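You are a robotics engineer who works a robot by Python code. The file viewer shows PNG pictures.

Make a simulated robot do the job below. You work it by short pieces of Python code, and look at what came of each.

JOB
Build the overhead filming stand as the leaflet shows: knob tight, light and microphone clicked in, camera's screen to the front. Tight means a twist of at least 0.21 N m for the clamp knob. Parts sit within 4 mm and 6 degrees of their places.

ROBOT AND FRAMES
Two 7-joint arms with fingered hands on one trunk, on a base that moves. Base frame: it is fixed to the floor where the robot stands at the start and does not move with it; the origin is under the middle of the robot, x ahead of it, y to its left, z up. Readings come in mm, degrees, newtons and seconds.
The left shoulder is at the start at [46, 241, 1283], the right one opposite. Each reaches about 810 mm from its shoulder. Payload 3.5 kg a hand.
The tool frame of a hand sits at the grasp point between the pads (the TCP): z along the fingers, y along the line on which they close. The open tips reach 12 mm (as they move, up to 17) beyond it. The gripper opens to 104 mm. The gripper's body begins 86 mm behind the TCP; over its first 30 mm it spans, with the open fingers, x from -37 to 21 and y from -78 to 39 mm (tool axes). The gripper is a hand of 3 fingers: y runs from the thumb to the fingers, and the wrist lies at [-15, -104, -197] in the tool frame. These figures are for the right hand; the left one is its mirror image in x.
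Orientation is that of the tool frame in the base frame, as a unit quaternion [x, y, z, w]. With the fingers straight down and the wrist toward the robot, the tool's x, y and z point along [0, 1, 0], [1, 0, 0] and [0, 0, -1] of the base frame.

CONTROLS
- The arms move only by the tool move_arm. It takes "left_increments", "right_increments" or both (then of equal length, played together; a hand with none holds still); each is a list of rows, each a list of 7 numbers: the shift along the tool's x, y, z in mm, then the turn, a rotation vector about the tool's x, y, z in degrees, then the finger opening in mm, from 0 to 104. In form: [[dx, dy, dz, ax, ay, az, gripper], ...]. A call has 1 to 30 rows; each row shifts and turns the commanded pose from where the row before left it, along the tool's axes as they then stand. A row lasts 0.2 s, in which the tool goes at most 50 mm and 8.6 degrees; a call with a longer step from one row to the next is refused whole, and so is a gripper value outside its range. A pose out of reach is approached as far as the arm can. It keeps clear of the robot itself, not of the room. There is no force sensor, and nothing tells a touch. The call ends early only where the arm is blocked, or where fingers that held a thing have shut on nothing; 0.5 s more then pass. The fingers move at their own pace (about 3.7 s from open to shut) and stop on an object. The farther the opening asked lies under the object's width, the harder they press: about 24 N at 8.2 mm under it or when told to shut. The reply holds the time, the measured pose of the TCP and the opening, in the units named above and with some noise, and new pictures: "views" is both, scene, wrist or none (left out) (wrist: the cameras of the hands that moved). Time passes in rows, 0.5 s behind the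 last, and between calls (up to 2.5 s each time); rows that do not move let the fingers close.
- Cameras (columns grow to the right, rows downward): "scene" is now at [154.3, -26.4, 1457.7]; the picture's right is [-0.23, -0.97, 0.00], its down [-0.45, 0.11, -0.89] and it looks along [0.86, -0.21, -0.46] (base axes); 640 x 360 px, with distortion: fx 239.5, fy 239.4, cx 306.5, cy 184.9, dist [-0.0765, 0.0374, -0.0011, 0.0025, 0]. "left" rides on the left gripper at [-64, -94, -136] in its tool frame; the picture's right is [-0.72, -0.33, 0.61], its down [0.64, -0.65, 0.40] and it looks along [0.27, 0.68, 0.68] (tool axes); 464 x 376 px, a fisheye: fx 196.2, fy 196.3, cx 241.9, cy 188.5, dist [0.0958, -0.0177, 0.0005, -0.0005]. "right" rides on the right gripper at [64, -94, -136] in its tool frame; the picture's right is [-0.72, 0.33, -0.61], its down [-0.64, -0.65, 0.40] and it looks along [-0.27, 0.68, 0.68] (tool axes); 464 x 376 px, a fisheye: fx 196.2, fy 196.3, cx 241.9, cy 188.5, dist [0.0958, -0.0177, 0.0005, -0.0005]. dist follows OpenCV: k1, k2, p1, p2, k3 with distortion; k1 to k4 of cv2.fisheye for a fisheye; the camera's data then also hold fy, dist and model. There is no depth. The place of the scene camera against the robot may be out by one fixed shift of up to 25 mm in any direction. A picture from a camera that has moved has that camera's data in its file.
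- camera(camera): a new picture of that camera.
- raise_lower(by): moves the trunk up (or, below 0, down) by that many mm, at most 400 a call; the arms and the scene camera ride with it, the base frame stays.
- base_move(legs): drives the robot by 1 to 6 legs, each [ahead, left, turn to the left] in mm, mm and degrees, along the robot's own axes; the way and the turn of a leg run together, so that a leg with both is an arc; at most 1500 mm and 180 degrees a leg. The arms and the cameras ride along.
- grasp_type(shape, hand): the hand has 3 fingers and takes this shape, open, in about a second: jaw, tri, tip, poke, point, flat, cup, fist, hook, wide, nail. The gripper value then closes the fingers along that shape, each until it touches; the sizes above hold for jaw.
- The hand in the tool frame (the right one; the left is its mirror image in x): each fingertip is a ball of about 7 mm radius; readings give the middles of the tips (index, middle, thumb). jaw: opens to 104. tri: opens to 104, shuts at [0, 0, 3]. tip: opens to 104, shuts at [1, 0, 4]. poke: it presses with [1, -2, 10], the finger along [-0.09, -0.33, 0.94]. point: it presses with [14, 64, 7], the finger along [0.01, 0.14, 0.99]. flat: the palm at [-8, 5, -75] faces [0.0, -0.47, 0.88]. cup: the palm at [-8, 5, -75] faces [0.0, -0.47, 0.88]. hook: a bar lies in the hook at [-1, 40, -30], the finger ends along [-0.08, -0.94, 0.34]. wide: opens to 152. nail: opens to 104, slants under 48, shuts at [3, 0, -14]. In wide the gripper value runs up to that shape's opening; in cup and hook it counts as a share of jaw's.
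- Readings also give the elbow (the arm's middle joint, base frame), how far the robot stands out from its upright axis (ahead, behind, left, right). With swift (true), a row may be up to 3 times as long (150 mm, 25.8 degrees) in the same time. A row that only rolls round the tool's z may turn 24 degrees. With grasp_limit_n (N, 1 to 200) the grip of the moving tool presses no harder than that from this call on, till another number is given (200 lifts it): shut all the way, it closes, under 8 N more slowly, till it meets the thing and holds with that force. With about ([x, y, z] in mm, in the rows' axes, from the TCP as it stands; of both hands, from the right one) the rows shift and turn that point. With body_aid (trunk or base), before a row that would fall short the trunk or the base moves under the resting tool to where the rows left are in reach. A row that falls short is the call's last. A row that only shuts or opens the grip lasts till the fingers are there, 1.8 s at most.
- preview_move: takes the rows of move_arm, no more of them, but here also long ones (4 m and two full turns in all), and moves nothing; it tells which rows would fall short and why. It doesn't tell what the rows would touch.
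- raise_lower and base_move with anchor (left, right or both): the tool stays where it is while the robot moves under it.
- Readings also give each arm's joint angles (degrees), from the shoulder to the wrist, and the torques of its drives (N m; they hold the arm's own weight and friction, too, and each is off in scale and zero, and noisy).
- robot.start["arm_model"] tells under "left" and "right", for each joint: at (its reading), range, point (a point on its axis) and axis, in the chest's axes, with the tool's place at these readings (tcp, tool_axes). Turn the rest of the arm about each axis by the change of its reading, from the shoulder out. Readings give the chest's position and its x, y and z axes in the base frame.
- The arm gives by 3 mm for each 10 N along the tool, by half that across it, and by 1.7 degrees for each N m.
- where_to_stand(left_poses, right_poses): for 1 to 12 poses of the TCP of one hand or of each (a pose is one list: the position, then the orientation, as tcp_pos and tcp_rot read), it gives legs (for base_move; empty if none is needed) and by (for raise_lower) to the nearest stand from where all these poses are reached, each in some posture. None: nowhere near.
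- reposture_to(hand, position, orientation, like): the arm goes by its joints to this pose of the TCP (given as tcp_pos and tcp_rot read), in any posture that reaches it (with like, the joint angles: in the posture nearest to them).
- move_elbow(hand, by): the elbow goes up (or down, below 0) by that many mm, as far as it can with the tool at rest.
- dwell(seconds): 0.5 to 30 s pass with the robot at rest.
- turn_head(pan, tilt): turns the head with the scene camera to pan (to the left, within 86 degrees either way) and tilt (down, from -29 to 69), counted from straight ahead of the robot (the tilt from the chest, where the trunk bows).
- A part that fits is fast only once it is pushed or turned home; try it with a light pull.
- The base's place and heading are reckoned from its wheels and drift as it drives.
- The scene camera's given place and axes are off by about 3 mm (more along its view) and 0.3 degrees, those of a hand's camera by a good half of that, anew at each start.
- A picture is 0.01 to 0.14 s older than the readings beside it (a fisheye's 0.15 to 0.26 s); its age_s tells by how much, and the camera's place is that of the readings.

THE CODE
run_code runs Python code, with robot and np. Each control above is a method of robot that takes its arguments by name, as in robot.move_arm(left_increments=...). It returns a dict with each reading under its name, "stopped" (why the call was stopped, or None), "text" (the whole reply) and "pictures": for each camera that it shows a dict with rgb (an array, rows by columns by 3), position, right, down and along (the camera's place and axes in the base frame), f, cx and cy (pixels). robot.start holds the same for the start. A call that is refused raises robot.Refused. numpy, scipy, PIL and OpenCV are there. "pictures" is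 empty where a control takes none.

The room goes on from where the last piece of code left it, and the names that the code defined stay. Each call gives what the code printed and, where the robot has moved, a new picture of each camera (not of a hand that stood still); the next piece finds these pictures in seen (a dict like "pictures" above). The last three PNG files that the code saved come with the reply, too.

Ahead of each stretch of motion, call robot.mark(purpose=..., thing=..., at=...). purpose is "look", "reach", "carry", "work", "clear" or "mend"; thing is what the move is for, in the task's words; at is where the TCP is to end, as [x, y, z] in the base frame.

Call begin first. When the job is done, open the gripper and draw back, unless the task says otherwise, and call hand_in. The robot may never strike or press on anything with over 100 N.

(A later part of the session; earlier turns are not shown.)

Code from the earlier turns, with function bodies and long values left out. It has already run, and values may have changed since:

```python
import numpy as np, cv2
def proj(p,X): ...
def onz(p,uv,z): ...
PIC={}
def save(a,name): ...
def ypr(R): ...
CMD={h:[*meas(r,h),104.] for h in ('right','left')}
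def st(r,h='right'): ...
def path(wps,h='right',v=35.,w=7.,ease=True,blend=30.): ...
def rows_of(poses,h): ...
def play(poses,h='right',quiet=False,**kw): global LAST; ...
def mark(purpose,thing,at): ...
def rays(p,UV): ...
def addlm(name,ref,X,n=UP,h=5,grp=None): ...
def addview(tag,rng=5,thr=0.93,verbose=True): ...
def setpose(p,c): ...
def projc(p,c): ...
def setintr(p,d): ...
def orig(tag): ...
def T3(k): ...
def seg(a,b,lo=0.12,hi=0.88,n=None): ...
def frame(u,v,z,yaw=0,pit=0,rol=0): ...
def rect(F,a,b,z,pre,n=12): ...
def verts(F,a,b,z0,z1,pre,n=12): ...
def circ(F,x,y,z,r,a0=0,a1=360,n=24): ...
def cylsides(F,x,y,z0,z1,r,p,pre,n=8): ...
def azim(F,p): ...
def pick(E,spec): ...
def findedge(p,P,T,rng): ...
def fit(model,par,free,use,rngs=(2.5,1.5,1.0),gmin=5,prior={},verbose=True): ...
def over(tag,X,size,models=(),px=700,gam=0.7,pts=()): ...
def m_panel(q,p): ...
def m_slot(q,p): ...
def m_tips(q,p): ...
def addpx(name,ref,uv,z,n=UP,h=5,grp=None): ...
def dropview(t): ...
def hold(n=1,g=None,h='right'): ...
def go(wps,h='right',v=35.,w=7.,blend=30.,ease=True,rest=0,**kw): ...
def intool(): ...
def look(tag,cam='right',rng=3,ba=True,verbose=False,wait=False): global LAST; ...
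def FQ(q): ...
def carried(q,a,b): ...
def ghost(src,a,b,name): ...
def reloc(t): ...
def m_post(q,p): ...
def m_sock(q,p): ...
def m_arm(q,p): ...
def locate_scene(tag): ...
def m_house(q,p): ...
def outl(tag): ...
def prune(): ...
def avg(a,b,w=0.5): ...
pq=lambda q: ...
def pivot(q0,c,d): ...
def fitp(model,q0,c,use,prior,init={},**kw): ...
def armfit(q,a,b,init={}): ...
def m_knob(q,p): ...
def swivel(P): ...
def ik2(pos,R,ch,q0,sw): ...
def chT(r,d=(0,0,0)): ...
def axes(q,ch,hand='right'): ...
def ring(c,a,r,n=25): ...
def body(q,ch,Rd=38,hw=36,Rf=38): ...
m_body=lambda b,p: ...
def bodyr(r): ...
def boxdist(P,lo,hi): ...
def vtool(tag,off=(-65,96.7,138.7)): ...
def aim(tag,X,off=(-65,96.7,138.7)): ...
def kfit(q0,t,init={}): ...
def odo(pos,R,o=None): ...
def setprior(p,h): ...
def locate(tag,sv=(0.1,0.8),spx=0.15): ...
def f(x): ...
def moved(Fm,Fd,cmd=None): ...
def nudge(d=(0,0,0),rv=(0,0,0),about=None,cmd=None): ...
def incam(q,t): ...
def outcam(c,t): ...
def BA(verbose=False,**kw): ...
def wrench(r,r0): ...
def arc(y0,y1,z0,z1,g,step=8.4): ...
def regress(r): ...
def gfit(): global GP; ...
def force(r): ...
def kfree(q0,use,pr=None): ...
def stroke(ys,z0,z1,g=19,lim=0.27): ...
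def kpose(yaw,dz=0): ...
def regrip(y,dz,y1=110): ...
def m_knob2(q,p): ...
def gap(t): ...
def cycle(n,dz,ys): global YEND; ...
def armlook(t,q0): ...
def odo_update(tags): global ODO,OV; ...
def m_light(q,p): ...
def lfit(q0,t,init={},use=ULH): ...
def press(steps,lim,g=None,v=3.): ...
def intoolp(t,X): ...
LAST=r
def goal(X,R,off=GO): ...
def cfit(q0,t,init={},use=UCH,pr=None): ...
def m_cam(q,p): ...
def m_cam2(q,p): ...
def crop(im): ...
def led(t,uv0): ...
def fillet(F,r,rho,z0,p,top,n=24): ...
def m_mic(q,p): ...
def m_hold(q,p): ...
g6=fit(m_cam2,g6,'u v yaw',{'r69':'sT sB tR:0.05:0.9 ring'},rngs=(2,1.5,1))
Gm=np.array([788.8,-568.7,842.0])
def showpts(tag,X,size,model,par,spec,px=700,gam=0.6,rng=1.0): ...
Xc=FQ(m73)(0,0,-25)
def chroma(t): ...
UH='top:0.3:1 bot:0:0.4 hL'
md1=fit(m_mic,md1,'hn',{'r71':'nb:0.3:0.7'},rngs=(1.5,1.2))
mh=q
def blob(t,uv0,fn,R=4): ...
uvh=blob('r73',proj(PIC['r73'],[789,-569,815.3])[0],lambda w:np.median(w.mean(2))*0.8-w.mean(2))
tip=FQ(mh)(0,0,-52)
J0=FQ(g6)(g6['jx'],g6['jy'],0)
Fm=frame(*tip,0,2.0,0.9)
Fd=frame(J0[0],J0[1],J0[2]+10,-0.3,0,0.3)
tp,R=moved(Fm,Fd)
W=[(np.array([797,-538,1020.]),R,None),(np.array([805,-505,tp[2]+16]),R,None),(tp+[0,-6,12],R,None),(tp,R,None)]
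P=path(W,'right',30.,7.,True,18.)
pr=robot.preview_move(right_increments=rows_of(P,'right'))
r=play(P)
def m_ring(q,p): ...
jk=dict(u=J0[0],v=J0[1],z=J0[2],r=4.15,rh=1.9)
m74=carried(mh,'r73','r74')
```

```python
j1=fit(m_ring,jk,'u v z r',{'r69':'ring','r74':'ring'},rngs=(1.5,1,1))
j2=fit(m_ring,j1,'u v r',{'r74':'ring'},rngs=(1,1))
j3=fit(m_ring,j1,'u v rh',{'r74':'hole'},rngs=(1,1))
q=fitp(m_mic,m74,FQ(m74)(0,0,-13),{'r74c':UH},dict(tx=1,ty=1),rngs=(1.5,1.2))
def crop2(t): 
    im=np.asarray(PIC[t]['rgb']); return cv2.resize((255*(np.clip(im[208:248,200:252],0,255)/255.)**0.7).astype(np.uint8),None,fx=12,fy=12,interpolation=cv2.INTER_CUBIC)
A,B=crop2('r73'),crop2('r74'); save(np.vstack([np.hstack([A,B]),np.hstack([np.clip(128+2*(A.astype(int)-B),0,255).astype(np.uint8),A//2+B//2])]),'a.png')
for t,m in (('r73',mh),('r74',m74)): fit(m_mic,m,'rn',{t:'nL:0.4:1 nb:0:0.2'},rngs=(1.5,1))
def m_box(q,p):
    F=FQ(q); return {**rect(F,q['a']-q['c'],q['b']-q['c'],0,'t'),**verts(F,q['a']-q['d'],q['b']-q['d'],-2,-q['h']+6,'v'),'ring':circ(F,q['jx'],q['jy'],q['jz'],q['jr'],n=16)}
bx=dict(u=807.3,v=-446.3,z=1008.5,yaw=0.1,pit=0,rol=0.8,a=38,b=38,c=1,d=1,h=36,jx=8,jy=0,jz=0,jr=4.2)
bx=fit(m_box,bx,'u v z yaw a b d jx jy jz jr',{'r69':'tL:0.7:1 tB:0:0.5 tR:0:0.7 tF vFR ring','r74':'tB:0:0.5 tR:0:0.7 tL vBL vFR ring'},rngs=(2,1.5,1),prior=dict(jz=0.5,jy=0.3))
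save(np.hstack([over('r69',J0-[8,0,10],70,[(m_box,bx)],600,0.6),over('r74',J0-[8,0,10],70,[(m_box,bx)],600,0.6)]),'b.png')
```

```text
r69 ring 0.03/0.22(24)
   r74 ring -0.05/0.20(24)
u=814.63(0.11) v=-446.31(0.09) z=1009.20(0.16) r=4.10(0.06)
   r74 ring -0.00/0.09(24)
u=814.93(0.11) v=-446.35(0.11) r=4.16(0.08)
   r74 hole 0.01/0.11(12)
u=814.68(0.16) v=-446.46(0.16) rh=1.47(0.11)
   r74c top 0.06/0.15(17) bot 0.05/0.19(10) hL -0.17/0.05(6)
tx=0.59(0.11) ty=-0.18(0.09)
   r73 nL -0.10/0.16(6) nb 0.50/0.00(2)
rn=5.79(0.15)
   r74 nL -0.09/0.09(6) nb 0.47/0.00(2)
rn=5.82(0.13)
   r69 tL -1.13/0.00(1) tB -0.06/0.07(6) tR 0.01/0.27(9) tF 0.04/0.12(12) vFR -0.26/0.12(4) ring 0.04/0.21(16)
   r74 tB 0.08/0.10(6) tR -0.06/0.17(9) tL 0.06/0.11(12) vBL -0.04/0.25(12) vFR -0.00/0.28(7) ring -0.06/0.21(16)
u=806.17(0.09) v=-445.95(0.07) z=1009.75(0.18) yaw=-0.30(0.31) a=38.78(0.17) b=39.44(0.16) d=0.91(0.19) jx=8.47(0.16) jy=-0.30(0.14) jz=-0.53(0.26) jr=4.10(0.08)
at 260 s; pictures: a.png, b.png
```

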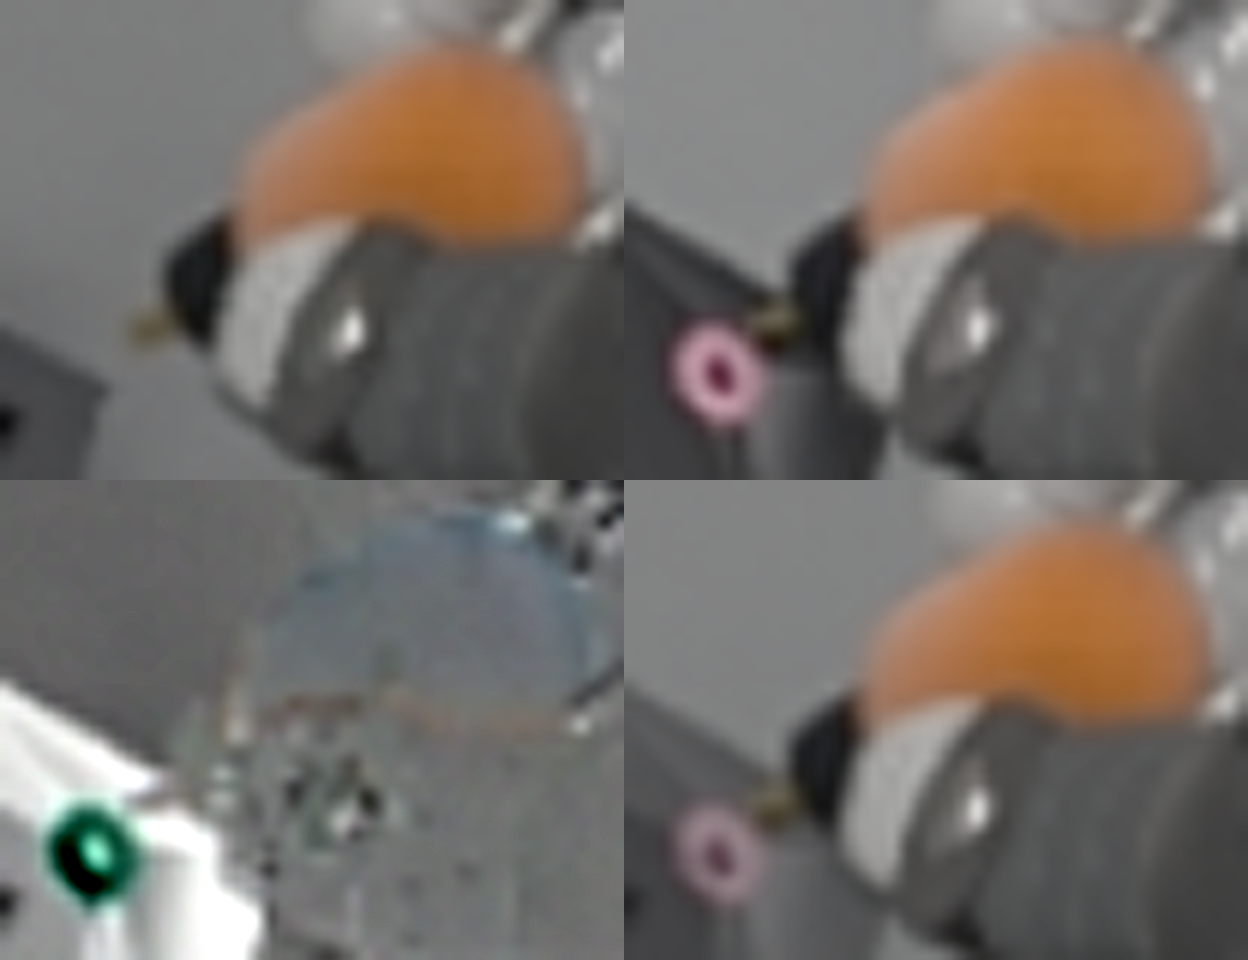

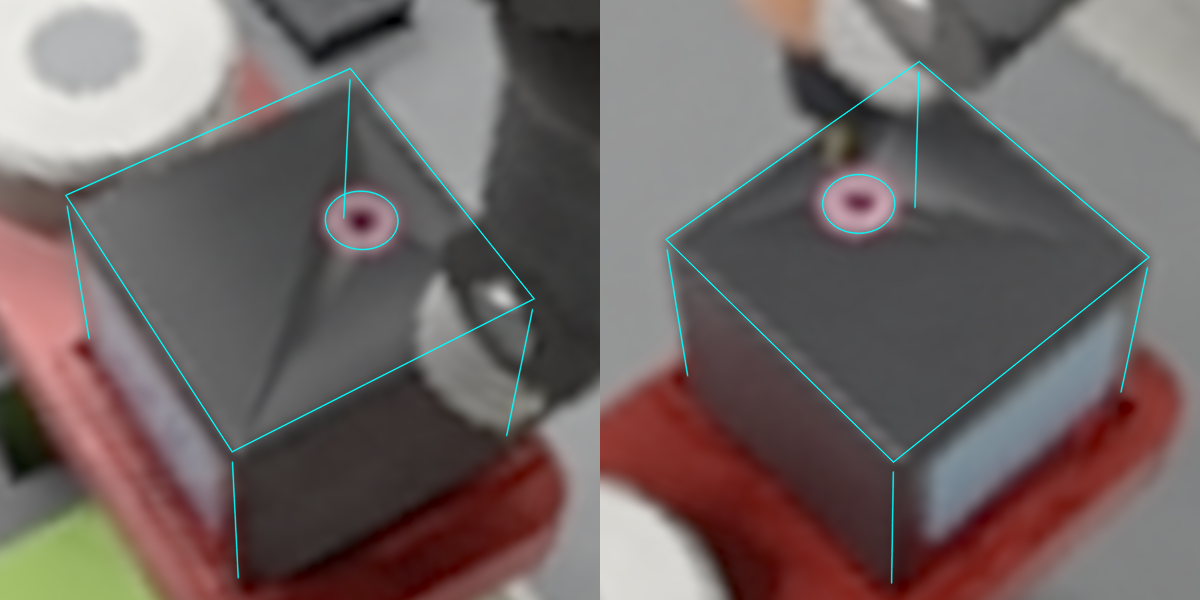

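```python
JK=np.array([814.85,-446.35,1009.2])
def mcheck(t,ring='ring'):
    chroma(t); m=carried(mh,'r73',t); tip=FQ(m)(0,0,-52)
    j=fit(m_ring,{**j2,'r':4.15},'u v',{t:ring},rngs=(1.5,1,1)); print('tip',tip,'jack-tip',np.array([j['u'],j['v'],j['z']])-tip); pq(m)
    fitp(m_mic,m,FQ(m)(0,0,-13),{t+'c':UH},dict(tx=1,ty=1),rngs=(1.5,1.2))
    save(np.hstack([over(t,JK+[0,0,6],30,[],600,0.7),showpts(t,JK+[0,0,6],30,lambda q,p:{**m_mic(m,p),**m_ring(j,p)},None,ring,600,0.7)]),'a.png')
    return m,j
tp,R=nudge((-0.5,-1.4,-5.2)); mark('carry','microphone',tp+[0,0,-16])
r=go([(tp,R,None)],v=3,ease=False); print(force(r))
p=look('r75',wait=True,ba=False); print(force(LAST))
m75,j75=mcheck('r75','ring:0.08:0.78')
```

```text
stop: None t 260.4 tcp [ 811.1 -443.  1055.3] ypr [-8.5  3.9 -0.5] err [-0.   0.4  0.8] open 15.8 tips [[5.5, 14.1, 4.4], [-11.1, 14.6, 2.8], [0.1, -12.0, 1.9]]
   q [7.9, 61.8, -10.3, 110.8, 39.5, -62.3, 35.6] tau [7.69, 11.57, 4.66, 1.82, 0.02, 0.59, 0.0] elbow [ 428. -523. 1225.] out [609.0, 240.0, 296.0, 579.0] chestz 1369.4
[-0.22 -0.25  0.36 -0.09]
r75 42 rms 0.07 [ 0.   -0.01  0.02 -0.29  0.01  0.04] 
tcp [ 811.23 -443.06 1055.4 ] cam in tool [  61.24  -93.68 -134.58]
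[ 0.24 -0.16 -0.08 -0.02]
   r75 ring 0.05/0.08(18)
u=814.81(0.13) v=-446.64(0.12)
tip [ 815.38 -446.78 1012.13] jack-tip [-0.57  0.14 -2.93]
{'u': 815.16, 'v': -446.91, 'z': 1064.13, 'yaw': -0.61, 'pit': -0.24, 'rol': 0.14}
   r75c top 0.05/0.14(17) bot 0.04/0.18(10) hL -0.22/0.05(6)
tx=0.59(0.11) ty=-0.18(0.09)
at 261 s; pictures: scene, right, a.png
```

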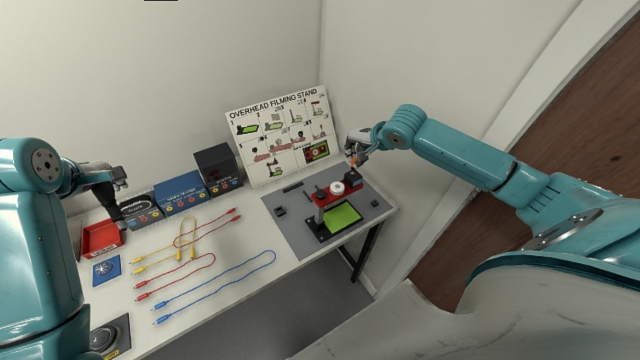

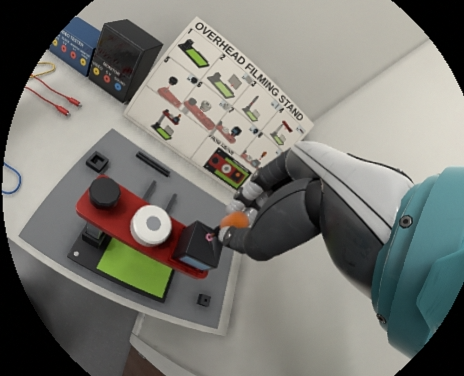

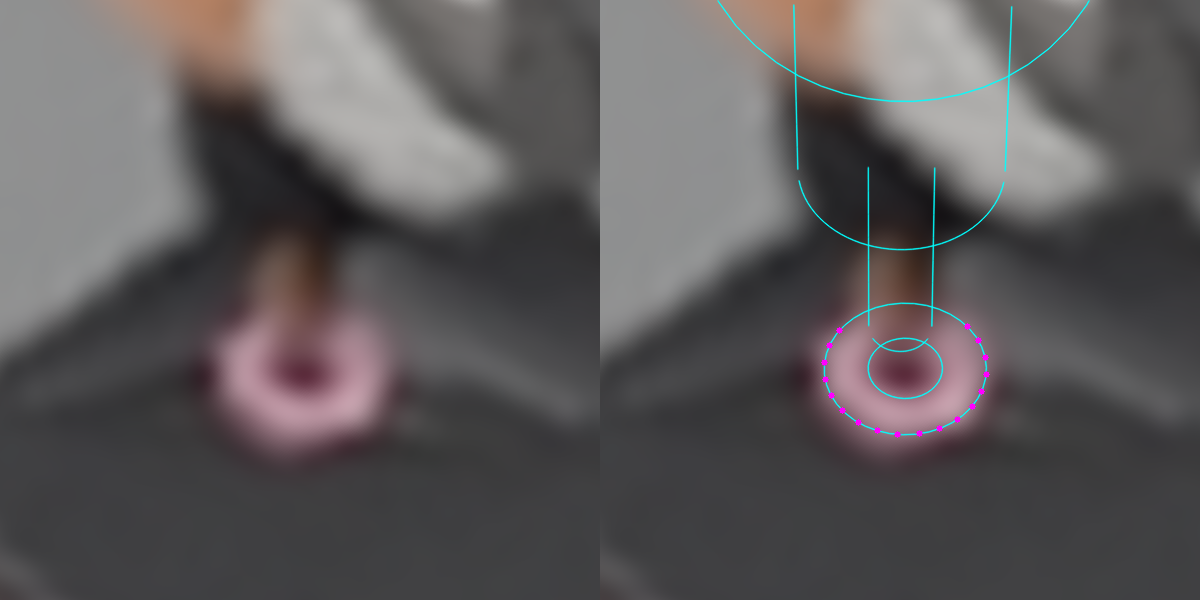

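```python
mark('carry','microphone',CMD['right'][0]+[-0.7,-0.1,-15])
r=press([(-0.7,-0.1,-2),-2,-2,-2],2.0,v=3)
p=look('r76',wait=True,ba=False); print(force(LAST))
m76,j76=mcheck('r76','ring:0.15:0.65')
```

```text
cmd z 1052.5 tcp [ 810.27 -442.77 1054.2 ] F [-0.27 -0.21 -0.33  0.02] open 15.8 chest 1369.3 None
cmd z 1050.5 tcp [ 811.74 -445.43 1050.5 ] F [-0.6   0.01  0.77 -0.11] open 15.8 chest 1369.3 None
cmd z 1048.5 tcp [ 810.39 -444.06 1048.9 ] F [-0.67  0.08  0.95 -0.09] open 15.8 chest 1369.3 None
cmd z 1046.5 tcp [ 810.   -443.31 1047.8 ] F [-0.84  0.11  0.95 -0.05] open 15.8 chest 1369.3 None
r76 42 rms 0.07 [-0.    0.01  0.   -0.03 -0.1   0.79] 
tcp [ 809.9  -443.28 1047.8 ] cam in tool [  60.91  -93.53 -134.11]
[ 0.13 -0.    0.12 -0.02]
   r76 ring -0.00/0.08(13)
u=813.91(0.14) v=-446.54(0.14)
tip [ 814.27 -447.38 1004.13] jack-tip [-0.36  0.84  5.07]
{'u': 814.02, 'v': -447.51, 'z': 1056.13, 'yaw': -0.62, 'pit': -0.27, 'rol': 0.14}
   r76c top 0.04/0.15(17) bot -0.01/0.17(10) hL -0.14/0.07(6)
tx=0.59(0.11) ty=-0.18(0.09)
at 263 s; pictures: scene, right, a.png
```

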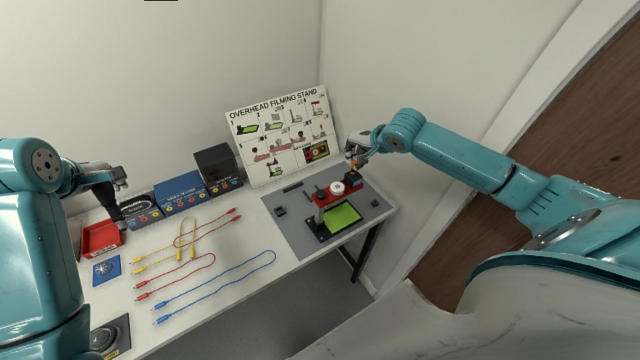

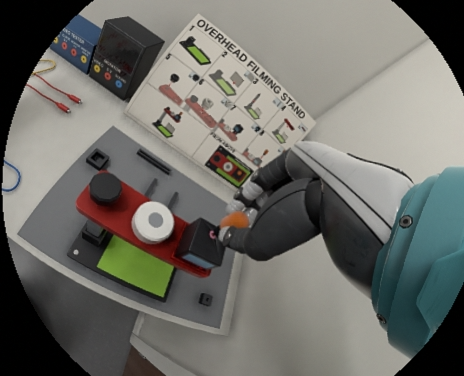

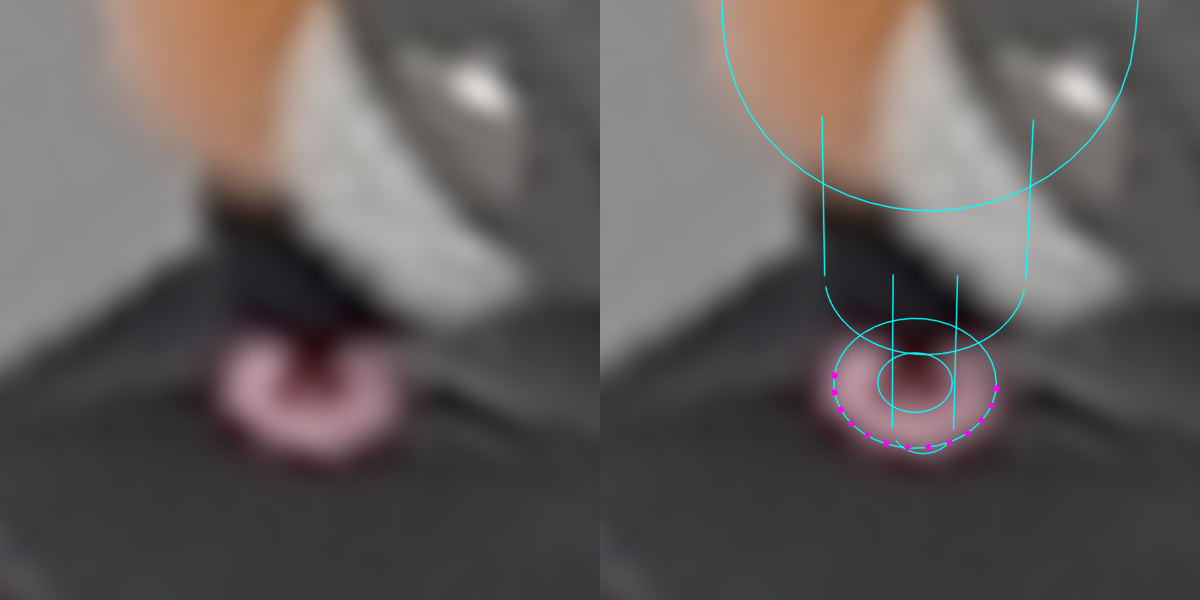

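```python
mark('work','microphone',CMD['right'][0]+[1.3,0.6,-8])
r=press([(0.8,0.6,-3),(0.5,0,-2),-2,-1.5,-1.5,-1.5,-1.5,-1.5],8.0,v=3)
p=look('r77',wait=True,ba=False); print(force(LAST)); st(LAST,'right'); chroma('r77')
m77=carried(mh,'r73','r77'); pq(m77)
q=fitp(m_mic,m77,FQ(m77)(0,0,-13),{'r77c':UH},dict(tx=.3,ty=.3,tz=3),dict(tx=.59,ty=-.18),rngs=(2,1.5,1.2)); pq(q); print('neck bottom',FQ(q)(0,0,-q['hn']))
save(np.hstack([over('r77',JK+[0,0,12],80,[],700,0.6),over('r77',JK+[0,0,12],80,[(m_mic,q),(m_box,bx)],700,0.6)]),'a.png')
```

```text
cmd z 1043.5 tcp [ 811.78 -445.65 1044.5 ] F [-0.49 -0.32  0.62 -0.07] open 16.2 chest 1369.3 None
cmd z 1041.5 tcp [ 811.72 -444.16 1043.1 ] F [-0.51 -0.4   0.47  0.01] open 15.1 chest 1369.4 None
cmd z 1039.5 tcp [ 812.59 -443.39 1041.8 ] F [-1.26 -0.37  1.01 -0.03] open 13.3 chest 1369.3 None
cmd z 1038.0 tcp [ 812.06 -443.75 1040.1 ] F [-1.54 -0.09  1.46 -0.05] open 13.2 chest 1369.4 None
cmd z 1036.5 tcp [ 812.48 -444.09 1038.6 ] F [-1.11  0.02  2.04 -0.03] open 13.2 chest 1369.4 None
cmd z 1035.0 tcp [ 812.33 -444.56 1037.8 ] F [-0.39 -0.03  2.73 -0.01] open 13.2 chest 1369.4 None
cmd z 1033.5 tcp [ 812.08 -443.02 1038.6 ] F [-0.99 -0.08  4.08 -0.  ] open 13.2 chest 1369.4 None
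cmd z 1032.0 tcp [ 812.27 -443.08 1038.4 ] F [-0.97 -0.23  5.27 -0.01] open 13.2 chest 1370.2 None
r77 41 rms 0.09 [ 0.02 -0.02  0.06 -0.36  0.21  0.28] 
tcp [ 812.12 -443.24 1038.3 ] cam in tool [  60.91  -94.14 -134.15]
[ 0.23 -0.39  4.56 -0.01]
stop: None t 267.8 tcp [ 812.1 -443.2 1038.3] ypr [-8.4  4.3 -0.6] err [ 0.4 -0.3  6.3] open 13.2 tips [[7.1, 14.1, 4.5], [-12.3, 13.9, 4.4], [-0.2, -10.5, 2.2]]
   q [6.8, 60.3, -11.1, 109.1, 37.4, -59.9, 35.3] tau [4.31, 10.07, 2.98, 1.35, 0.2, 0.07, 0.03] elbow [ 428. -517. 1217.] out [608.0, 240.0, 296.0, 574.0] chestz 1370.2
{'u': 815.24, 'v': -447.31, 'z': 1046.36, 'yaw': -0.63, 'pit': -0.49, 'rol': 0.06}
   r77c top 0.03/0.15(17) bot -0.04/0.11(10) hL -0.13/0.05(6)
tx=0.64(0.25) ty=-0.03(0.18) tz=0.47(0.30)
{'u': 815.88, 'v': -447.35, 'z': 1046.83, 'yaw': -0.63, 'pit': -0.49, 'rol': 0.06}
neck bottom [ 816.21 -447.31 1007.77]
at 268 s; pictures: scene, right, a.png
```

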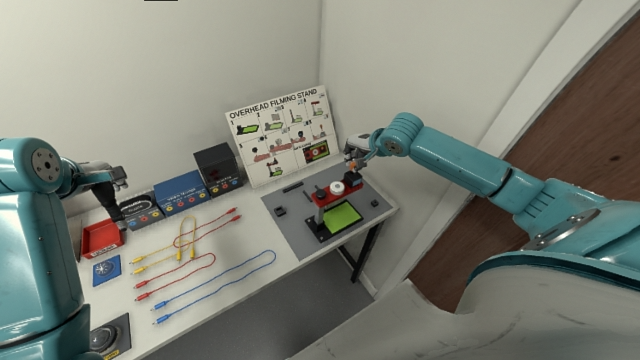

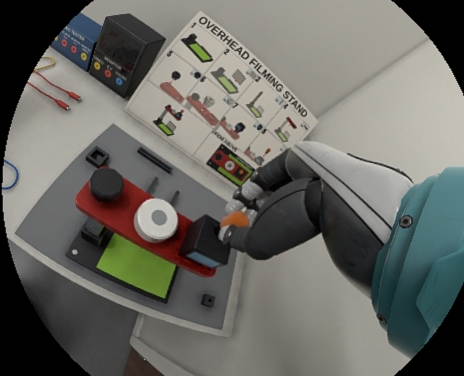

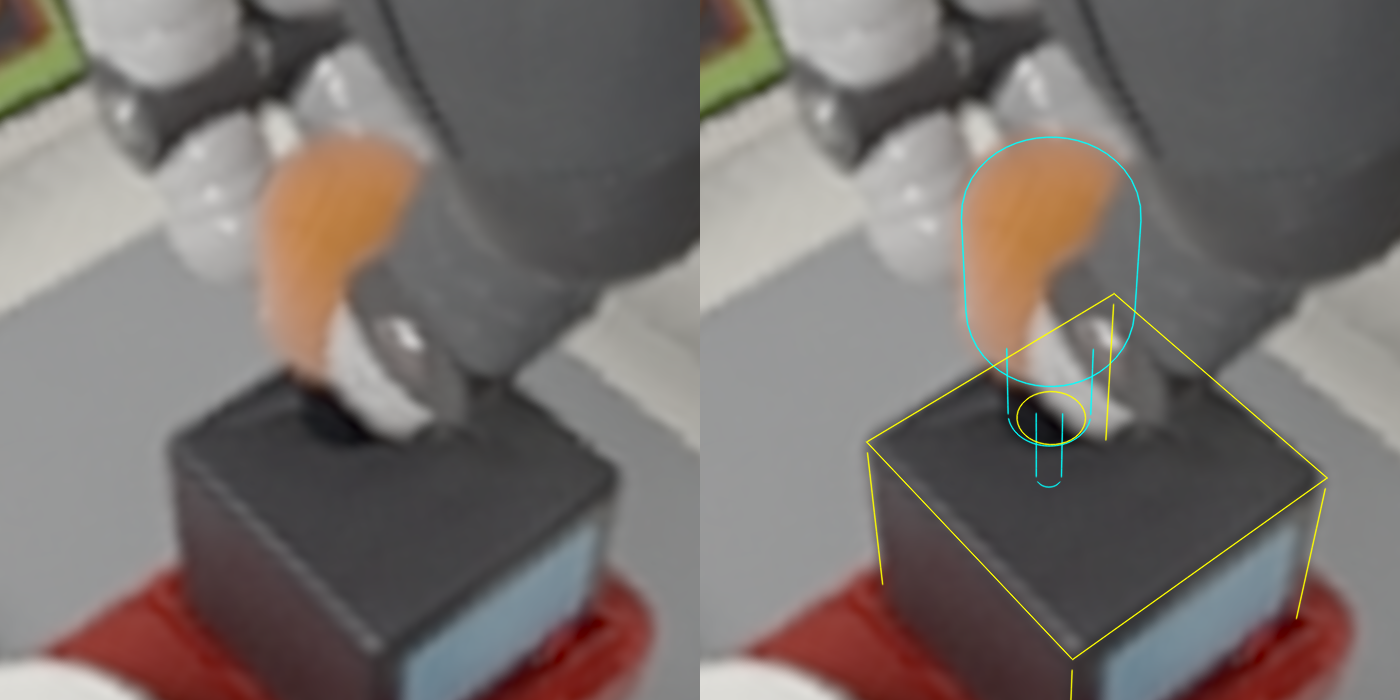

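```python
UB='tB:0:0.4 tR:0:0.4 tL vBL vFR'
def boxat(t):
    b=fit(m_box,bx,'u v yaw',{t:UB},rngs=(2,1.5,1)); return b
b75=boxat('r75'); b76=boxat('r76'); b77=boxat('r77')
for b in (b75,b76,b77): print(FQ(b)(b['jx'],b['jy'],b['jz']))
Jn=FQ(b77)(b77['jx'],b77['jy'],b77['jz'])
nk={**mh,'u':Jn[0],'v':Jn[1],'z':Jn[2]+mh['hn'],'pit':0,'rol':0.5}
nk1=fit(m_mic,nk,'z',{'r77':'nb:0.2:0.7'},rngs=(1.5,1)); print('gap',nk1['z']-nk['z'])
nk2=fit(m_mic,nk,'z',{'r77c':UH},rngs=(1.5,1)); print('gap by head',nk2['z']-nk['z'])
save(np.hstack([over('r77',JK,30,[],600,0.45),over('r77',JK,30,[(m_mic,nk),(m_box,b77)],600,0.45)]),'a.png')
```

```text
r75 tB 0.10/0.08(5) tR -0.06/0.10(5) tL 0.10/0.10(12) vBL 0.04/0.08(12) vFR 0.07/0.25(7)
u=806.15(0.13) v=-446.01(0.08) yaw=0.03(0.43)
   r76 tB 0.04/0.10(5) tR 0.05/0.10(5) tL 0.04/0.11(12) vBL 0.02/0.15(12) vFR 0.03/0.29(8)
u=805.37(0.13) v=-445.75(0.08) yaw=-0.15(0.44)
   r77 tB 0.05/0.10(5) tR 0.14/0.12(5) tL 0.01/0.13(12) vBL 0.03/0.11(12) vFR 0.04/0.28(8)
u=806.76(0.12) v=-446.18(0.08) yaw=-0.42(0.42)
[ 814.62 -446.3  1009.21]
[ 813.84 -446.06 1009.21]
[ 815.22 -446.53 1009.21]
   r77 nb -0.03/0.10(5)
z=1048.13(0.28)
gap -0.1496519166428243
   r77c top 0.21/0.24(17) bot 0.33/0.12(10) hL 0.20/0.00(6)
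z=1047.96(0.11)
gap by head -0.31542779843425706
at 268 s; pictures: a.png
```

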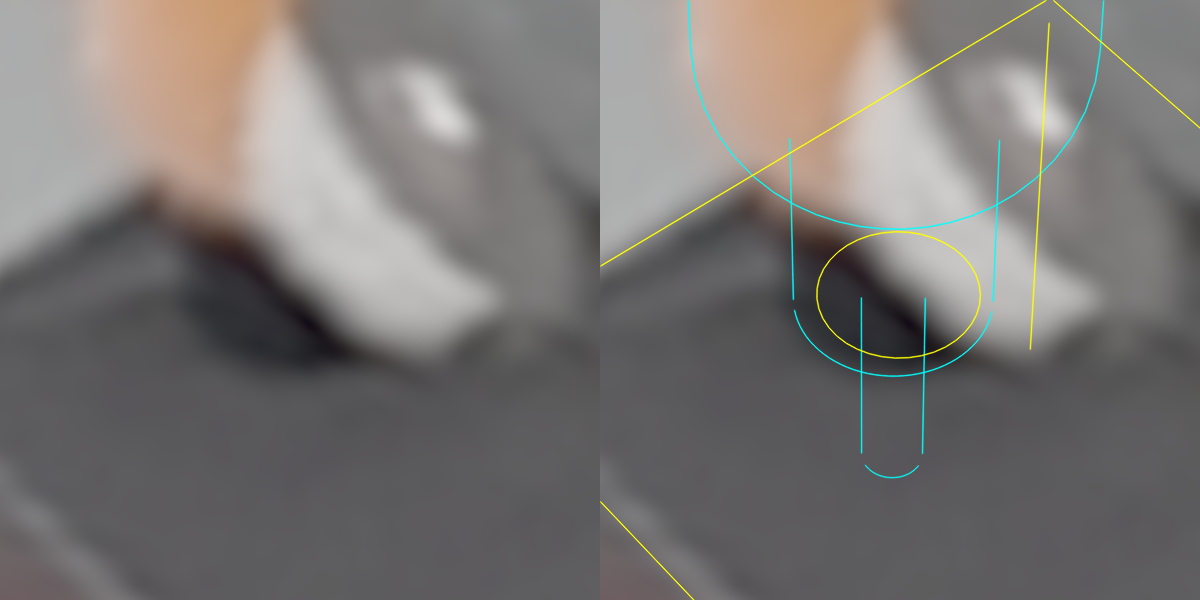

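```python
mark('work','microphone',CMD['right'][0]+[0,0,5])
r=press([-1.5,-1.5,-1.2],8.5,v=3); st(r,'right')
p=look('r78',wait=False,ba=False); chroma('r78')
b78=boxat('r78'); Jn=FQ(b78)(b78['jx'],b78['jy'],b78['jz']); print(Jn)
nk={**mh,'u':Jn[0],'v':Jn[1],'z':Jn[2]+mh['hn'],'pit':0,'rol':0.5}
nk1=fit(m_mic,nk,'z',{'r78':'nb:0.2:0.7'},rngs=(1.5,1)); print('gap',nk1['z']-nk['z'])
save(np.hstack([over('r77',JK+[0,0,8],70,[],600,0.55),over('r78',JK+[0,0,8],70,[],600,0.55)]),'a.png')
```

```text
cmd z 1030.5 tcp [ 812.41 -443.64 1036.2 ] F [-0.88 -0.22  7.59 -0.07] open 13.3 chest 1370.2 None
cmd z 1029.0 tcp [ 812.66 -443.83 1035.9 ] F [-1.15 -0.17  9.21 -0.11] open 13.3 chest 1370.2 None
stop: None t 268.5 tcp [ 812.7 -443.8 1035.9] ypr [-8.4  4.3 -0.5] err [ 0.9 -0.9  6.9] open 13.3 tips [[5.9, 14.2, 3.6], [-11.9, 13.4, 4.4], [-0.2, -10.5, 2.2]]
   q [6.8, 60.2, -11.1, 108.9, 37.2, -59.6, 35.3] tau [2.62, 8.38, 1.61, 0.51, 0.28, -0.18, -0.08] elbow [ 425. -518. 1217.] out [608.0, 240.0, 296.0, 573.0] chestz 1370.2
r78 41 rms 0.07 [-0.02  0.02  0.01 -0.3   0.04 -0.81] 
tcp [ 812.66 -443.83 1035.9 ] cam in tool [  61.35  -94.58 -135.87]
   r78 tB -0.03/0.10(5) tR 0.27/0.16(5) tL -0.02/0.14(12) vBL 0.07/0.10(12) vFR -0.11/0.19(7)
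u=806.83(0.12) v=-446.28(0.08) yaw=-0.25(0.44)
[ 815.29 -446.61 1009.21]
   r78 nb -0.03/0.12(5)
z=1048.08(0.28)
gap -0.2007384689193259
at 269 s; pictures: scene, a.png
```

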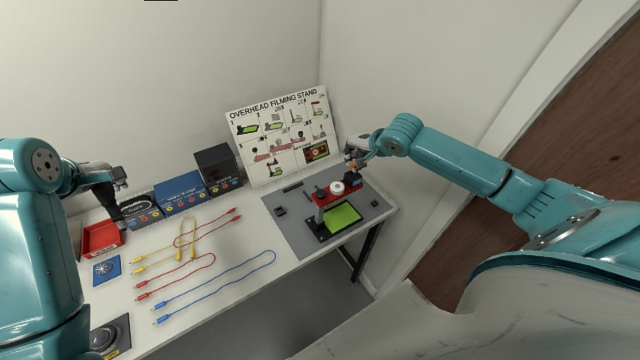

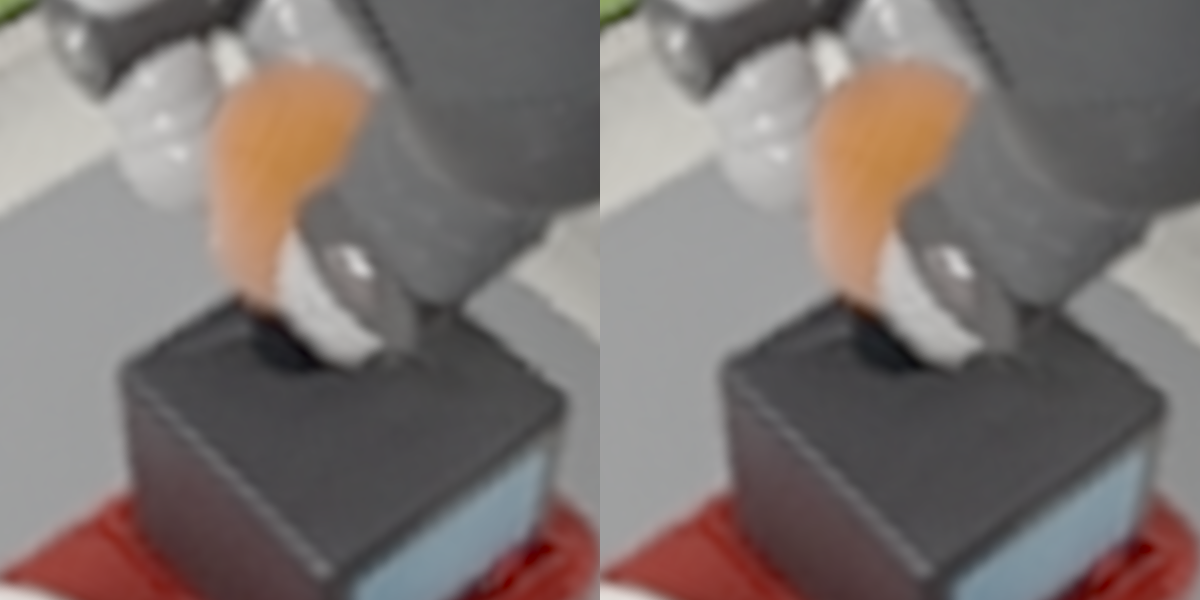

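```python
tp,R=nudge((0,0,11.3)); mark('work','microphone',tp)
r=go([(tp,R,None)],v=4,ease=False); print(force(r))
p=look('r79',wait=True,ba=False); chroma('r79'); print(force(LAST)); print('cam rise',PIC['r79']['position']-PIC['r78']['position'])
b79=fit(m_box,b78,'u v z',{'r79':UB},rngs=(3,2,1.5,1),prior=dict(u=.5,v=.5)); Jn=FQ(b79)(b79['jx'],b79['jy'],b79['jz']); print(Jn)
nk={**mh,'u':Jn[0],'v':Jn[1],'z':Jn[2]+mh['hn'],'pit':0,'rol':0.5}
nk1=fit(m_mic,nk,'z',{'r79':'nb:0.2:0.7'},rngs=(1.5,1)); print('gap',nk1['z']-nk['z'])
save(np.hstack([over('r78',JK+[-5,0,-5],100,[],700,0.55),over('r79',JK+[-5,0,-5],100,[],700,0.55)]),'a.png')
```

```text
stop: None t 269.6 tcp [ 812.1 -444.3 1041.9] ypr [-8.5  4.  -0.4] err [ 0.3 -1.3  1.6] open 13.3 tips [[6.8, 13.3, 4.6], [-12.3, 14.2, 4.3], [-0.2, -10.5, 2.2]]
   q [7.2, 60.8, -10.9, 109.6, 38.2, -60.7, 35.3] tau [7.61, 12.38, 4.98, 2.34, 0.0, 0.53, 0.08] elbow [ 427. -520. 1219.] out [609.0, 240.0, 296.0, 576.0] chestz 1368.9
[ 1.23 -0.32 -1.6   0.01]
r79 41 rms 0.05 [-0.02 -0.03  0.02 -0.31  0.17 -0.4 ] 
tcp [ 812.07 -444.38 1042.1 ] cam in tool [  61.9   -94.57 -135.19]
[-0.09 -0.13 -0.56 -0.01]
cam rise [ 0.6  -0.15  6.37]
   r79 tB 0.03/0.09(5) tR 0.12/0.16(5) tL -0.03/0.12(12) vBL -0.04/0.10(12) vFR 0.08/0.22(10)
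u=806.57(0.21) v=-446.17(0.17) z=1014.04(0.37)
[ 815.03 -446.5  1013.51]
   r79 nb 0.01/0.12(5)
z=1052.68(0.27)
gap 0.11766073786952802
at 270 s; pictures: scene, right, a.png
```

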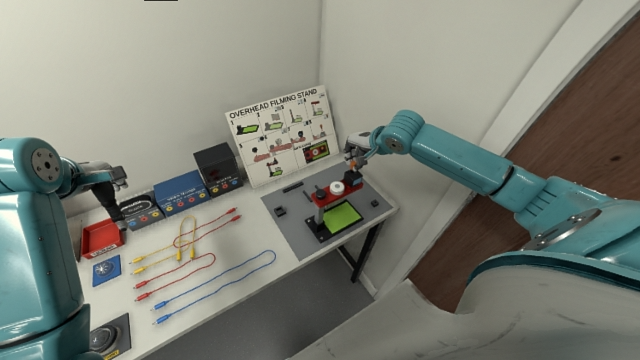

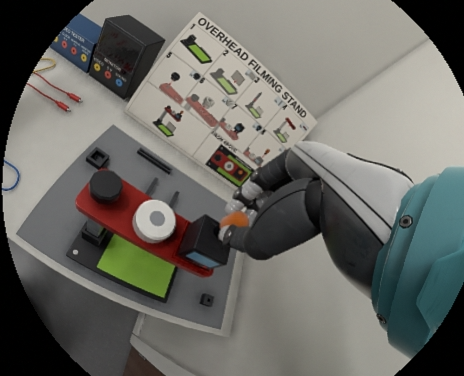

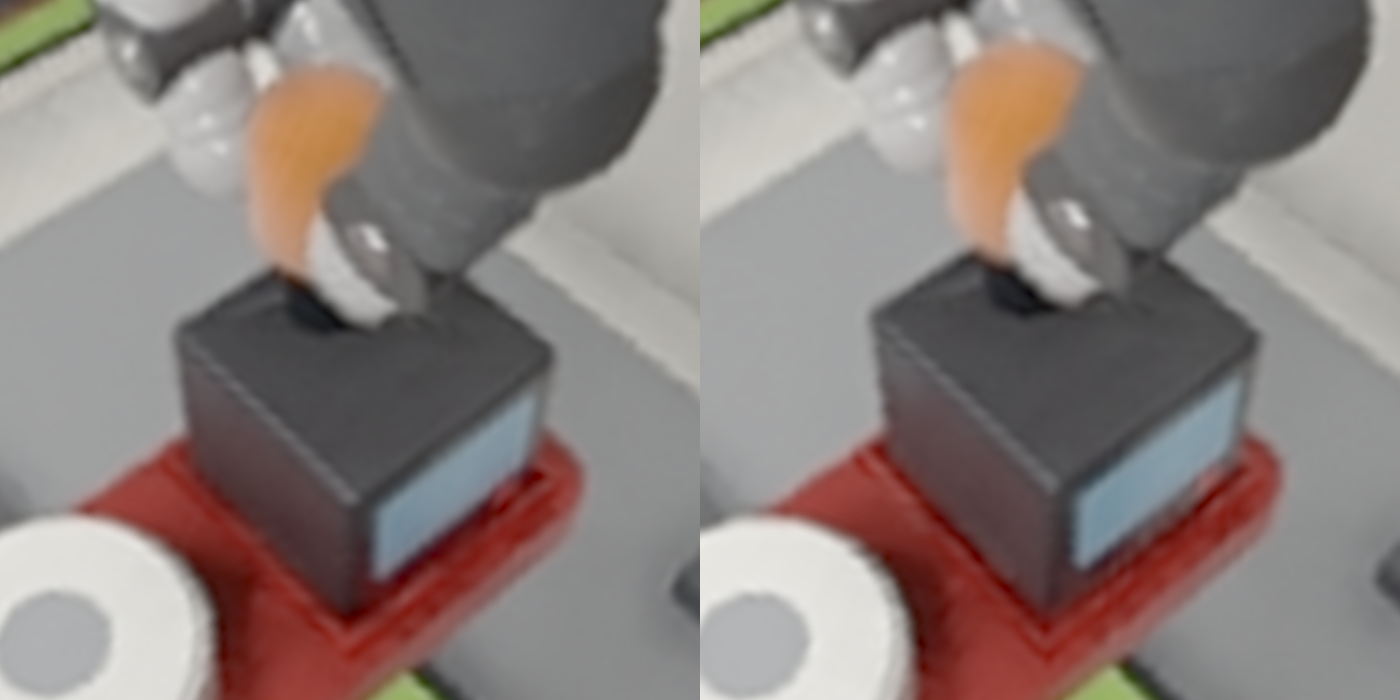

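```python
mark('work','microphone',CMD['right'][0]+[0,0,-6])
r=press([-2.5,-2,-1.5],3.0,v=3)
p=look('r80',wait=True,ba=False); chroma('r80'); print(force(LAST))
b80=fit(m_box,b78,'u v z',{'r80':UB},rngs=(3,2,1.5,1),prior=dict(u=.5,v=.5))
save(np.hstack([over('r77',JK+[-5,0,-5],100,[],700,0.55),over('r80',JK+[-5,0,-5],100,[],700,0.55)]),'a.png')
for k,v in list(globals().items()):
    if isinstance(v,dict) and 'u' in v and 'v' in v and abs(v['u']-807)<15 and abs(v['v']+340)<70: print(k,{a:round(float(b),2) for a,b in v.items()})
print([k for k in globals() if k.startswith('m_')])
```

```text
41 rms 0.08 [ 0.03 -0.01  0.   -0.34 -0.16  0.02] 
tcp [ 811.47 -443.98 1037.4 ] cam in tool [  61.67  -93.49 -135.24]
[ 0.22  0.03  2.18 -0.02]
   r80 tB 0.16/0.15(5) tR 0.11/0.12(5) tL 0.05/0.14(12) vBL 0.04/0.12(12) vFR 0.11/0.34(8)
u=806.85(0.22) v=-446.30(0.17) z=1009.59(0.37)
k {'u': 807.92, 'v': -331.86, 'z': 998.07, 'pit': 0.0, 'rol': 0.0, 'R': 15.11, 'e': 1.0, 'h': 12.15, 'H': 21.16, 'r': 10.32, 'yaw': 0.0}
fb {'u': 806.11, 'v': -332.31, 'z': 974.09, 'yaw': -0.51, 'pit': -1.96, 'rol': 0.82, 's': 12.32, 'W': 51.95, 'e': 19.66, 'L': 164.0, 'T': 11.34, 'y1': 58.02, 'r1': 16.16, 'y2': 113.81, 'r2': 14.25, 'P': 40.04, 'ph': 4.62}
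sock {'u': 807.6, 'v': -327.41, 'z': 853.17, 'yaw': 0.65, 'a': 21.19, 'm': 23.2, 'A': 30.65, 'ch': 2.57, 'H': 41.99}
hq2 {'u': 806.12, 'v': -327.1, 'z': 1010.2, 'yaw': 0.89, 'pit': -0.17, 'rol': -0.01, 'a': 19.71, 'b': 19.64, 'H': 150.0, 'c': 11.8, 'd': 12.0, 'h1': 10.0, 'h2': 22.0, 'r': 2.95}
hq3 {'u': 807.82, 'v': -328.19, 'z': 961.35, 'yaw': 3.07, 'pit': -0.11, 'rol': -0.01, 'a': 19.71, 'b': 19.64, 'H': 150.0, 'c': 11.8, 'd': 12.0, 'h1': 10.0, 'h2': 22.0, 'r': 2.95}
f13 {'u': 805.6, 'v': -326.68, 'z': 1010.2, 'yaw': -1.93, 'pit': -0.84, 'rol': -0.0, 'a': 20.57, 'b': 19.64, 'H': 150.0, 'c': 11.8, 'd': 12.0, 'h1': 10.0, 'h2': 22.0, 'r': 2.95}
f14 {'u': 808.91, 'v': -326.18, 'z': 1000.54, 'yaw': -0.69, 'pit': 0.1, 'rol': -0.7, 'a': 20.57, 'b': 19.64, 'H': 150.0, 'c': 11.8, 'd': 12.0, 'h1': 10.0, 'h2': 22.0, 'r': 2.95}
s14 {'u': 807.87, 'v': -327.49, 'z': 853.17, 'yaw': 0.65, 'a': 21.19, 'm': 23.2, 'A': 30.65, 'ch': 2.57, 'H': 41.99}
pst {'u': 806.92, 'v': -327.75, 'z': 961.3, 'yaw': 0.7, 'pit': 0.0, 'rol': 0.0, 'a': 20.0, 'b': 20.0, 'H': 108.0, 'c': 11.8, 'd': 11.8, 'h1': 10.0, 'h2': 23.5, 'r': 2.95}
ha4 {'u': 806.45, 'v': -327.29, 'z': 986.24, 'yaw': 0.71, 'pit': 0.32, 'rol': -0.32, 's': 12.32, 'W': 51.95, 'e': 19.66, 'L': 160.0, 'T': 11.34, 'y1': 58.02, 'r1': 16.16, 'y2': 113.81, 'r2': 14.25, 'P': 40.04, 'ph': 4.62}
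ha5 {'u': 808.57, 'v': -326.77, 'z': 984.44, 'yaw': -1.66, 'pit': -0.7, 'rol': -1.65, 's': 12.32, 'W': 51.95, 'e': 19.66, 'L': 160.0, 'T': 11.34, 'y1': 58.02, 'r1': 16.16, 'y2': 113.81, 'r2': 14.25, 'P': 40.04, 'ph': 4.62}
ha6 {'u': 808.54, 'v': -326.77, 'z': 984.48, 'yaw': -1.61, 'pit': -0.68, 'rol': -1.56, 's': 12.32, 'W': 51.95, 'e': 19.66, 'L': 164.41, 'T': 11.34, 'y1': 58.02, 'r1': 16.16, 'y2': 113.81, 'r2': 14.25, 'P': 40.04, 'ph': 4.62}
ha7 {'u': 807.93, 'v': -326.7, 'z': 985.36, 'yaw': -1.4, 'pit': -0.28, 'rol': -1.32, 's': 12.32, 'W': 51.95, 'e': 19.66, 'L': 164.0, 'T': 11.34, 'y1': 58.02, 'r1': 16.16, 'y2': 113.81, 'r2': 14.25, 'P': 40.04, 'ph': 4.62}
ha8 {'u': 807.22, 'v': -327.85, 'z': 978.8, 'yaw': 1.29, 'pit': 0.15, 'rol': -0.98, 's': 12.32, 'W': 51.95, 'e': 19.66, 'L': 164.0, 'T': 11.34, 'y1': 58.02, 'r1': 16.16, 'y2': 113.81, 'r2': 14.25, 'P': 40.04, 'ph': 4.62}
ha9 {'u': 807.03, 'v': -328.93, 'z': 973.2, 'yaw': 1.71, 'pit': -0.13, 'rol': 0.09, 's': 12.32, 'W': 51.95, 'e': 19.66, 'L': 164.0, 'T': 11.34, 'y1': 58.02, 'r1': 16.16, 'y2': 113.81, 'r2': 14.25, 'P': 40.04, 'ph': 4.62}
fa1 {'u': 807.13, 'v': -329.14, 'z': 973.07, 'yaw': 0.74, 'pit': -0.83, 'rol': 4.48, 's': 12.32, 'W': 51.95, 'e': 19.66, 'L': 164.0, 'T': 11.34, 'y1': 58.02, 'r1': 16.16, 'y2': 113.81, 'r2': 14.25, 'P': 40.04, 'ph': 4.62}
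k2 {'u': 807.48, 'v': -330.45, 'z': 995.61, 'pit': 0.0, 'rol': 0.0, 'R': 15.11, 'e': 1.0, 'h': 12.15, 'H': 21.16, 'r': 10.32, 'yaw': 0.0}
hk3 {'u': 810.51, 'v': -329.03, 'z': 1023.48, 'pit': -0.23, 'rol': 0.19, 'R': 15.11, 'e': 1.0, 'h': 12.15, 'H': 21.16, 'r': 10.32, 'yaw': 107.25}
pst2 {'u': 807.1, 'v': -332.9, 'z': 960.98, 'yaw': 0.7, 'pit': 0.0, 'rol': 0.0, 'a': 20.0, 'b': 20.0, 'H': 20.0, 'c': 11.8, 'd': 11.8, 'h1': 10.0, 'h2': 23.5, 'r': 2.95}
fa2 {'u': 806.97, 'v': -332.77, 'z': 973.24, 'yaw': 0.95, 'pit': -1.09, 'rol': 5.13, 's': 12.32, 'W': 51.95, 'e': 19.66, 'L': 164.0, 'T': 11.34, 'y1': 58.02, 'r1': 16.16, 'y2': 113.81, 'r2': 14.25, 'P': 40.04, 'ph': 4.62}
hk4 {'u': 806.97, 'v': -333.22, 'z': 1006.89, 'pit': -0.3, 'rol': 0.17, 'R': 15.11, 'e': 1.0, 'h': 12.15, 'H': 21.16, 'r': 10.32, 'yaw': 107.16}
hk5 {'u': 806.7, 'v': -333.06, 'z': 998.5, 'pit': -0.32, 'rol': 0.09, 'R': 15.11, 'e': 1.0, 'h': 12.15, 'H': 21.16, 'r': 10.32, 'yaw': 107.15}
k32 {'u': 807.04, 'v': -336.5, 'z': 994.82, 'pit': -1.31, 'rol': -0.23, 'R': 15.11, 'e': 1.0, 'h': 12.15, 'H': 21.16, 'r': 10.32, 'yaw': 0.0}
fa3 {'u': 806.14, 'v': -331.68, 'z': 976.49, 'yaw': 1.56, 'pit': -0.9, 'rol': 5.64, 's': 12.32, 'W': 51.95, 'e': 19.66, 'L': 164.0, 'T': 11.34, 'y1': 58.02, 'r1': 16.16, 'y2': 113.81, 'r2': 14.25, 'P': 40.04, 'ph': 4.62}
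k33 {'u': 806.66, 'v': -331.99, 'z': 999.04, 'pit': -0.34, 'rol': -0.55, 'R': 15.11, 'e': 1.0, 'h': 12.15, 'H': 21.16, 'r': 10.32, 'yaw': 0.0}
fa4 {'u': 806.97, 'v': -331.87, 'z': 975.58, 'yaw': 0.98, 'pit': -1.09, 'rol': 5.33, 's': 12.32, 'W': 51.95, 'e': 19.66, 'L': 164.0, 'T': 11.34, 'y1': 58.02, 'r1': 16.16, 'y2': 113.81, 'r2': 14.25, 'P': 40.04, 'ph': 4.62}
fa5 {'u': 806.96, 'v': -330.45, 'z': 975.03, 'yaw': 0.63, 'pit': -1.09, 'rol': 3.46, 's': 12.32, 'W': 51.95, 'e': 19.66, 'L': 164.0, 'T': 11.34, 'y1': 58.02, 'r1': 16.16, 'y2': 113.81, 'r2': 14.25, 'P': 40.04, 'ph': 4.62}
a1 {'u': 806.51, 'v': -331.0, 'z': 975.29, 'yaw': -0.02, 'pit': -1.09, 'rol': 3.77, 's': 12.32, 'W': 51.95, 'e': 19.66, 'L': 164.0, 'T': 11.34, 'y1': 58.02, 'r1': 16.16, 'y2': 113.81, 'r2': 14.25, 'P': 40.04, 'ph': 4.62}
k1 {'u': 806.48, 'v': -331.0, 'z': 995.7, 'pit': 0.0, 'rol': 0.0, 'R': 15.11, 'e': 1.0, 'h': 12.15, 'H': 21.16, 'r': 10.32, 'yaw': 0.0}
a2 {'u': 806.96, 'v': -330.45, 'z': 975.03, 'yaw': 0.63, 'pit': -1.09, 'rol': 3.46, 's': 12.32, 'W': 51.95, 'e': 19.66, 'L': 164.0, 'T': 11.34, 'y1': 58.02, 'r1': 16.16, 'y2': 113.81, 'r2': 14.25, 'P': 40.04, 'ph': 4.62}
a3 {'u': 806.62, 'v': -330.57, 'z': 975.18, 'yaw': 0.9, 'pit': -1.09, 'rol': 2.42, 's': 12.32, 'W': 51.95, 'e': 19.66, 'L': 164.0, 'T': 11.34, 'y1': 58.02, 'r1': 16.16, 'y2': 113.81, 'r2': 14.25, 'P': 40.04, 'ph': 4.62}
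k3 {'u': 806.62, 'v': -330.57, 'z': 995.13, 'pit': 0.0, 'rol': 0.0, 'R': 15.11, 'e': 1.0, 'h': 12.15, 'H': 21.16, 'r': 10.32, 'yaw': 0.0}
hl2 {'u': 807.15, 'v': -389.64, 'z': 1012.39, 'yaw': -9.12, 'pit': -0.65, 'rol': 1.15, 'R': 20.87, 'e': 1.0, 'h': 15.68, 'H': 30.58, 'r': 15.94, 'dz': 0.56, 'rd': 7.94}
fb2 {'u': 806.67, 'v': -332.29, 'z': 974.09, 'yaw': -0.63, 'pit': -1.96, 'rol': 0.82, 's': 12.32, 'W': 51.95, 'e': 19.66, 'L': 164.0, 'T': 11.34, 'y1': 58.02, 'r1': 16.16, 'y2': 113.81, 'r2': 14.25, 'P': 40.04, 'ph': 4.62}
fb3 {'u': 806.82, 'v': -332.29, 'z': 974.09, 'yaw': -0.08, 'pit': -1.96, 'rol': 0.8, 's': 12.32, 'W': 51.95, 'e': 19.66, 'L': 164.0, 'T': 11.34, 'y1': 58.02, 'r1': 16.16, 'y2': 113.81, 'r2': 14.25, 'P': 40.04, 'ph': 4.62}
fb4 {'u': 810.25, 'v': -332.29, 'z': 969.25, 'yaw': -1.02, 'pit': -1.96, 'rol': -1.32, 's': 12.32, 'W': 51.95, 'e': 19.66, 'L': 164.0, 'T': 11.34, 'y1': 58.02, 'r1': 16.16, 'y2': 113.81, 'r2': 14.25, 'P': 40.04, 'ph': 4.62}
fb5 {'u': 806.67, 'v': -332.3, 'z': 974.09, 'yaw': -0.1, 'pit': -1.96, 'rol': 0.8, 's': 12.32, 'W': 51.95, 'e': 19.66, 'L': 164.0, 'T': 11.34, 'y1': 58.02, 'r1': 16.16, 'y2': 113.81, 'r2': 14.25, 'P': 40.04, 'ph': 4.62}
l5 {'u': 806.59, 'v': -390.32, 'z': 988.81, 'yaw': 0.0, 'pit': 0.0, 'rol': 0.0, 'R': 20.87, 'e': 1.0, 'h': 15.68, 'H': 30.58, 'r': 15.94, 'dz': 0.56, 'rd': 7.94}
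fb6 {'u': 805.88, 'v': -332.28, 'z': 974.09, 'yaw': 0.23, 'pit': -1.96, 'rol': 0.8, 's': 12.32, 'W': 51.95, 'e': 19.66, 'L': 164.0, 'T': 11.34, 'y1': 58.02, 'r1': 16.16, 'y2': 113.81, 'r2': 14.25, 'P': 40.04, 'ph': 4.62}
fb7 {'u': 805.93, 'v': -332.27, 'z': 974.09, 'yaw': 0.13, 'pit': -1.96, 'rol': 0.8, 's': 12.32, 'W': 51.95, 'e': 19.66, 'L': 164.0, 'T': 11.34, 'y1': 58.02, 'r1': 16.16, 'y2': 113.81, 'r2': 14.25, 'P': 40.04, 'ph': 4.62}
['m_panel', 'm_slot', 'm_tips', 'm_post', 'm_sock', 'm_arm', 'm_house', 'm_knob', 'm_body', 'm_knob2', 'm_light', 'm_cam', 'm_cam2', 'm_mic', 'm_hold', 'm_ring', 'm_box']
at 272 s; pictures: scene, right, a.png
```

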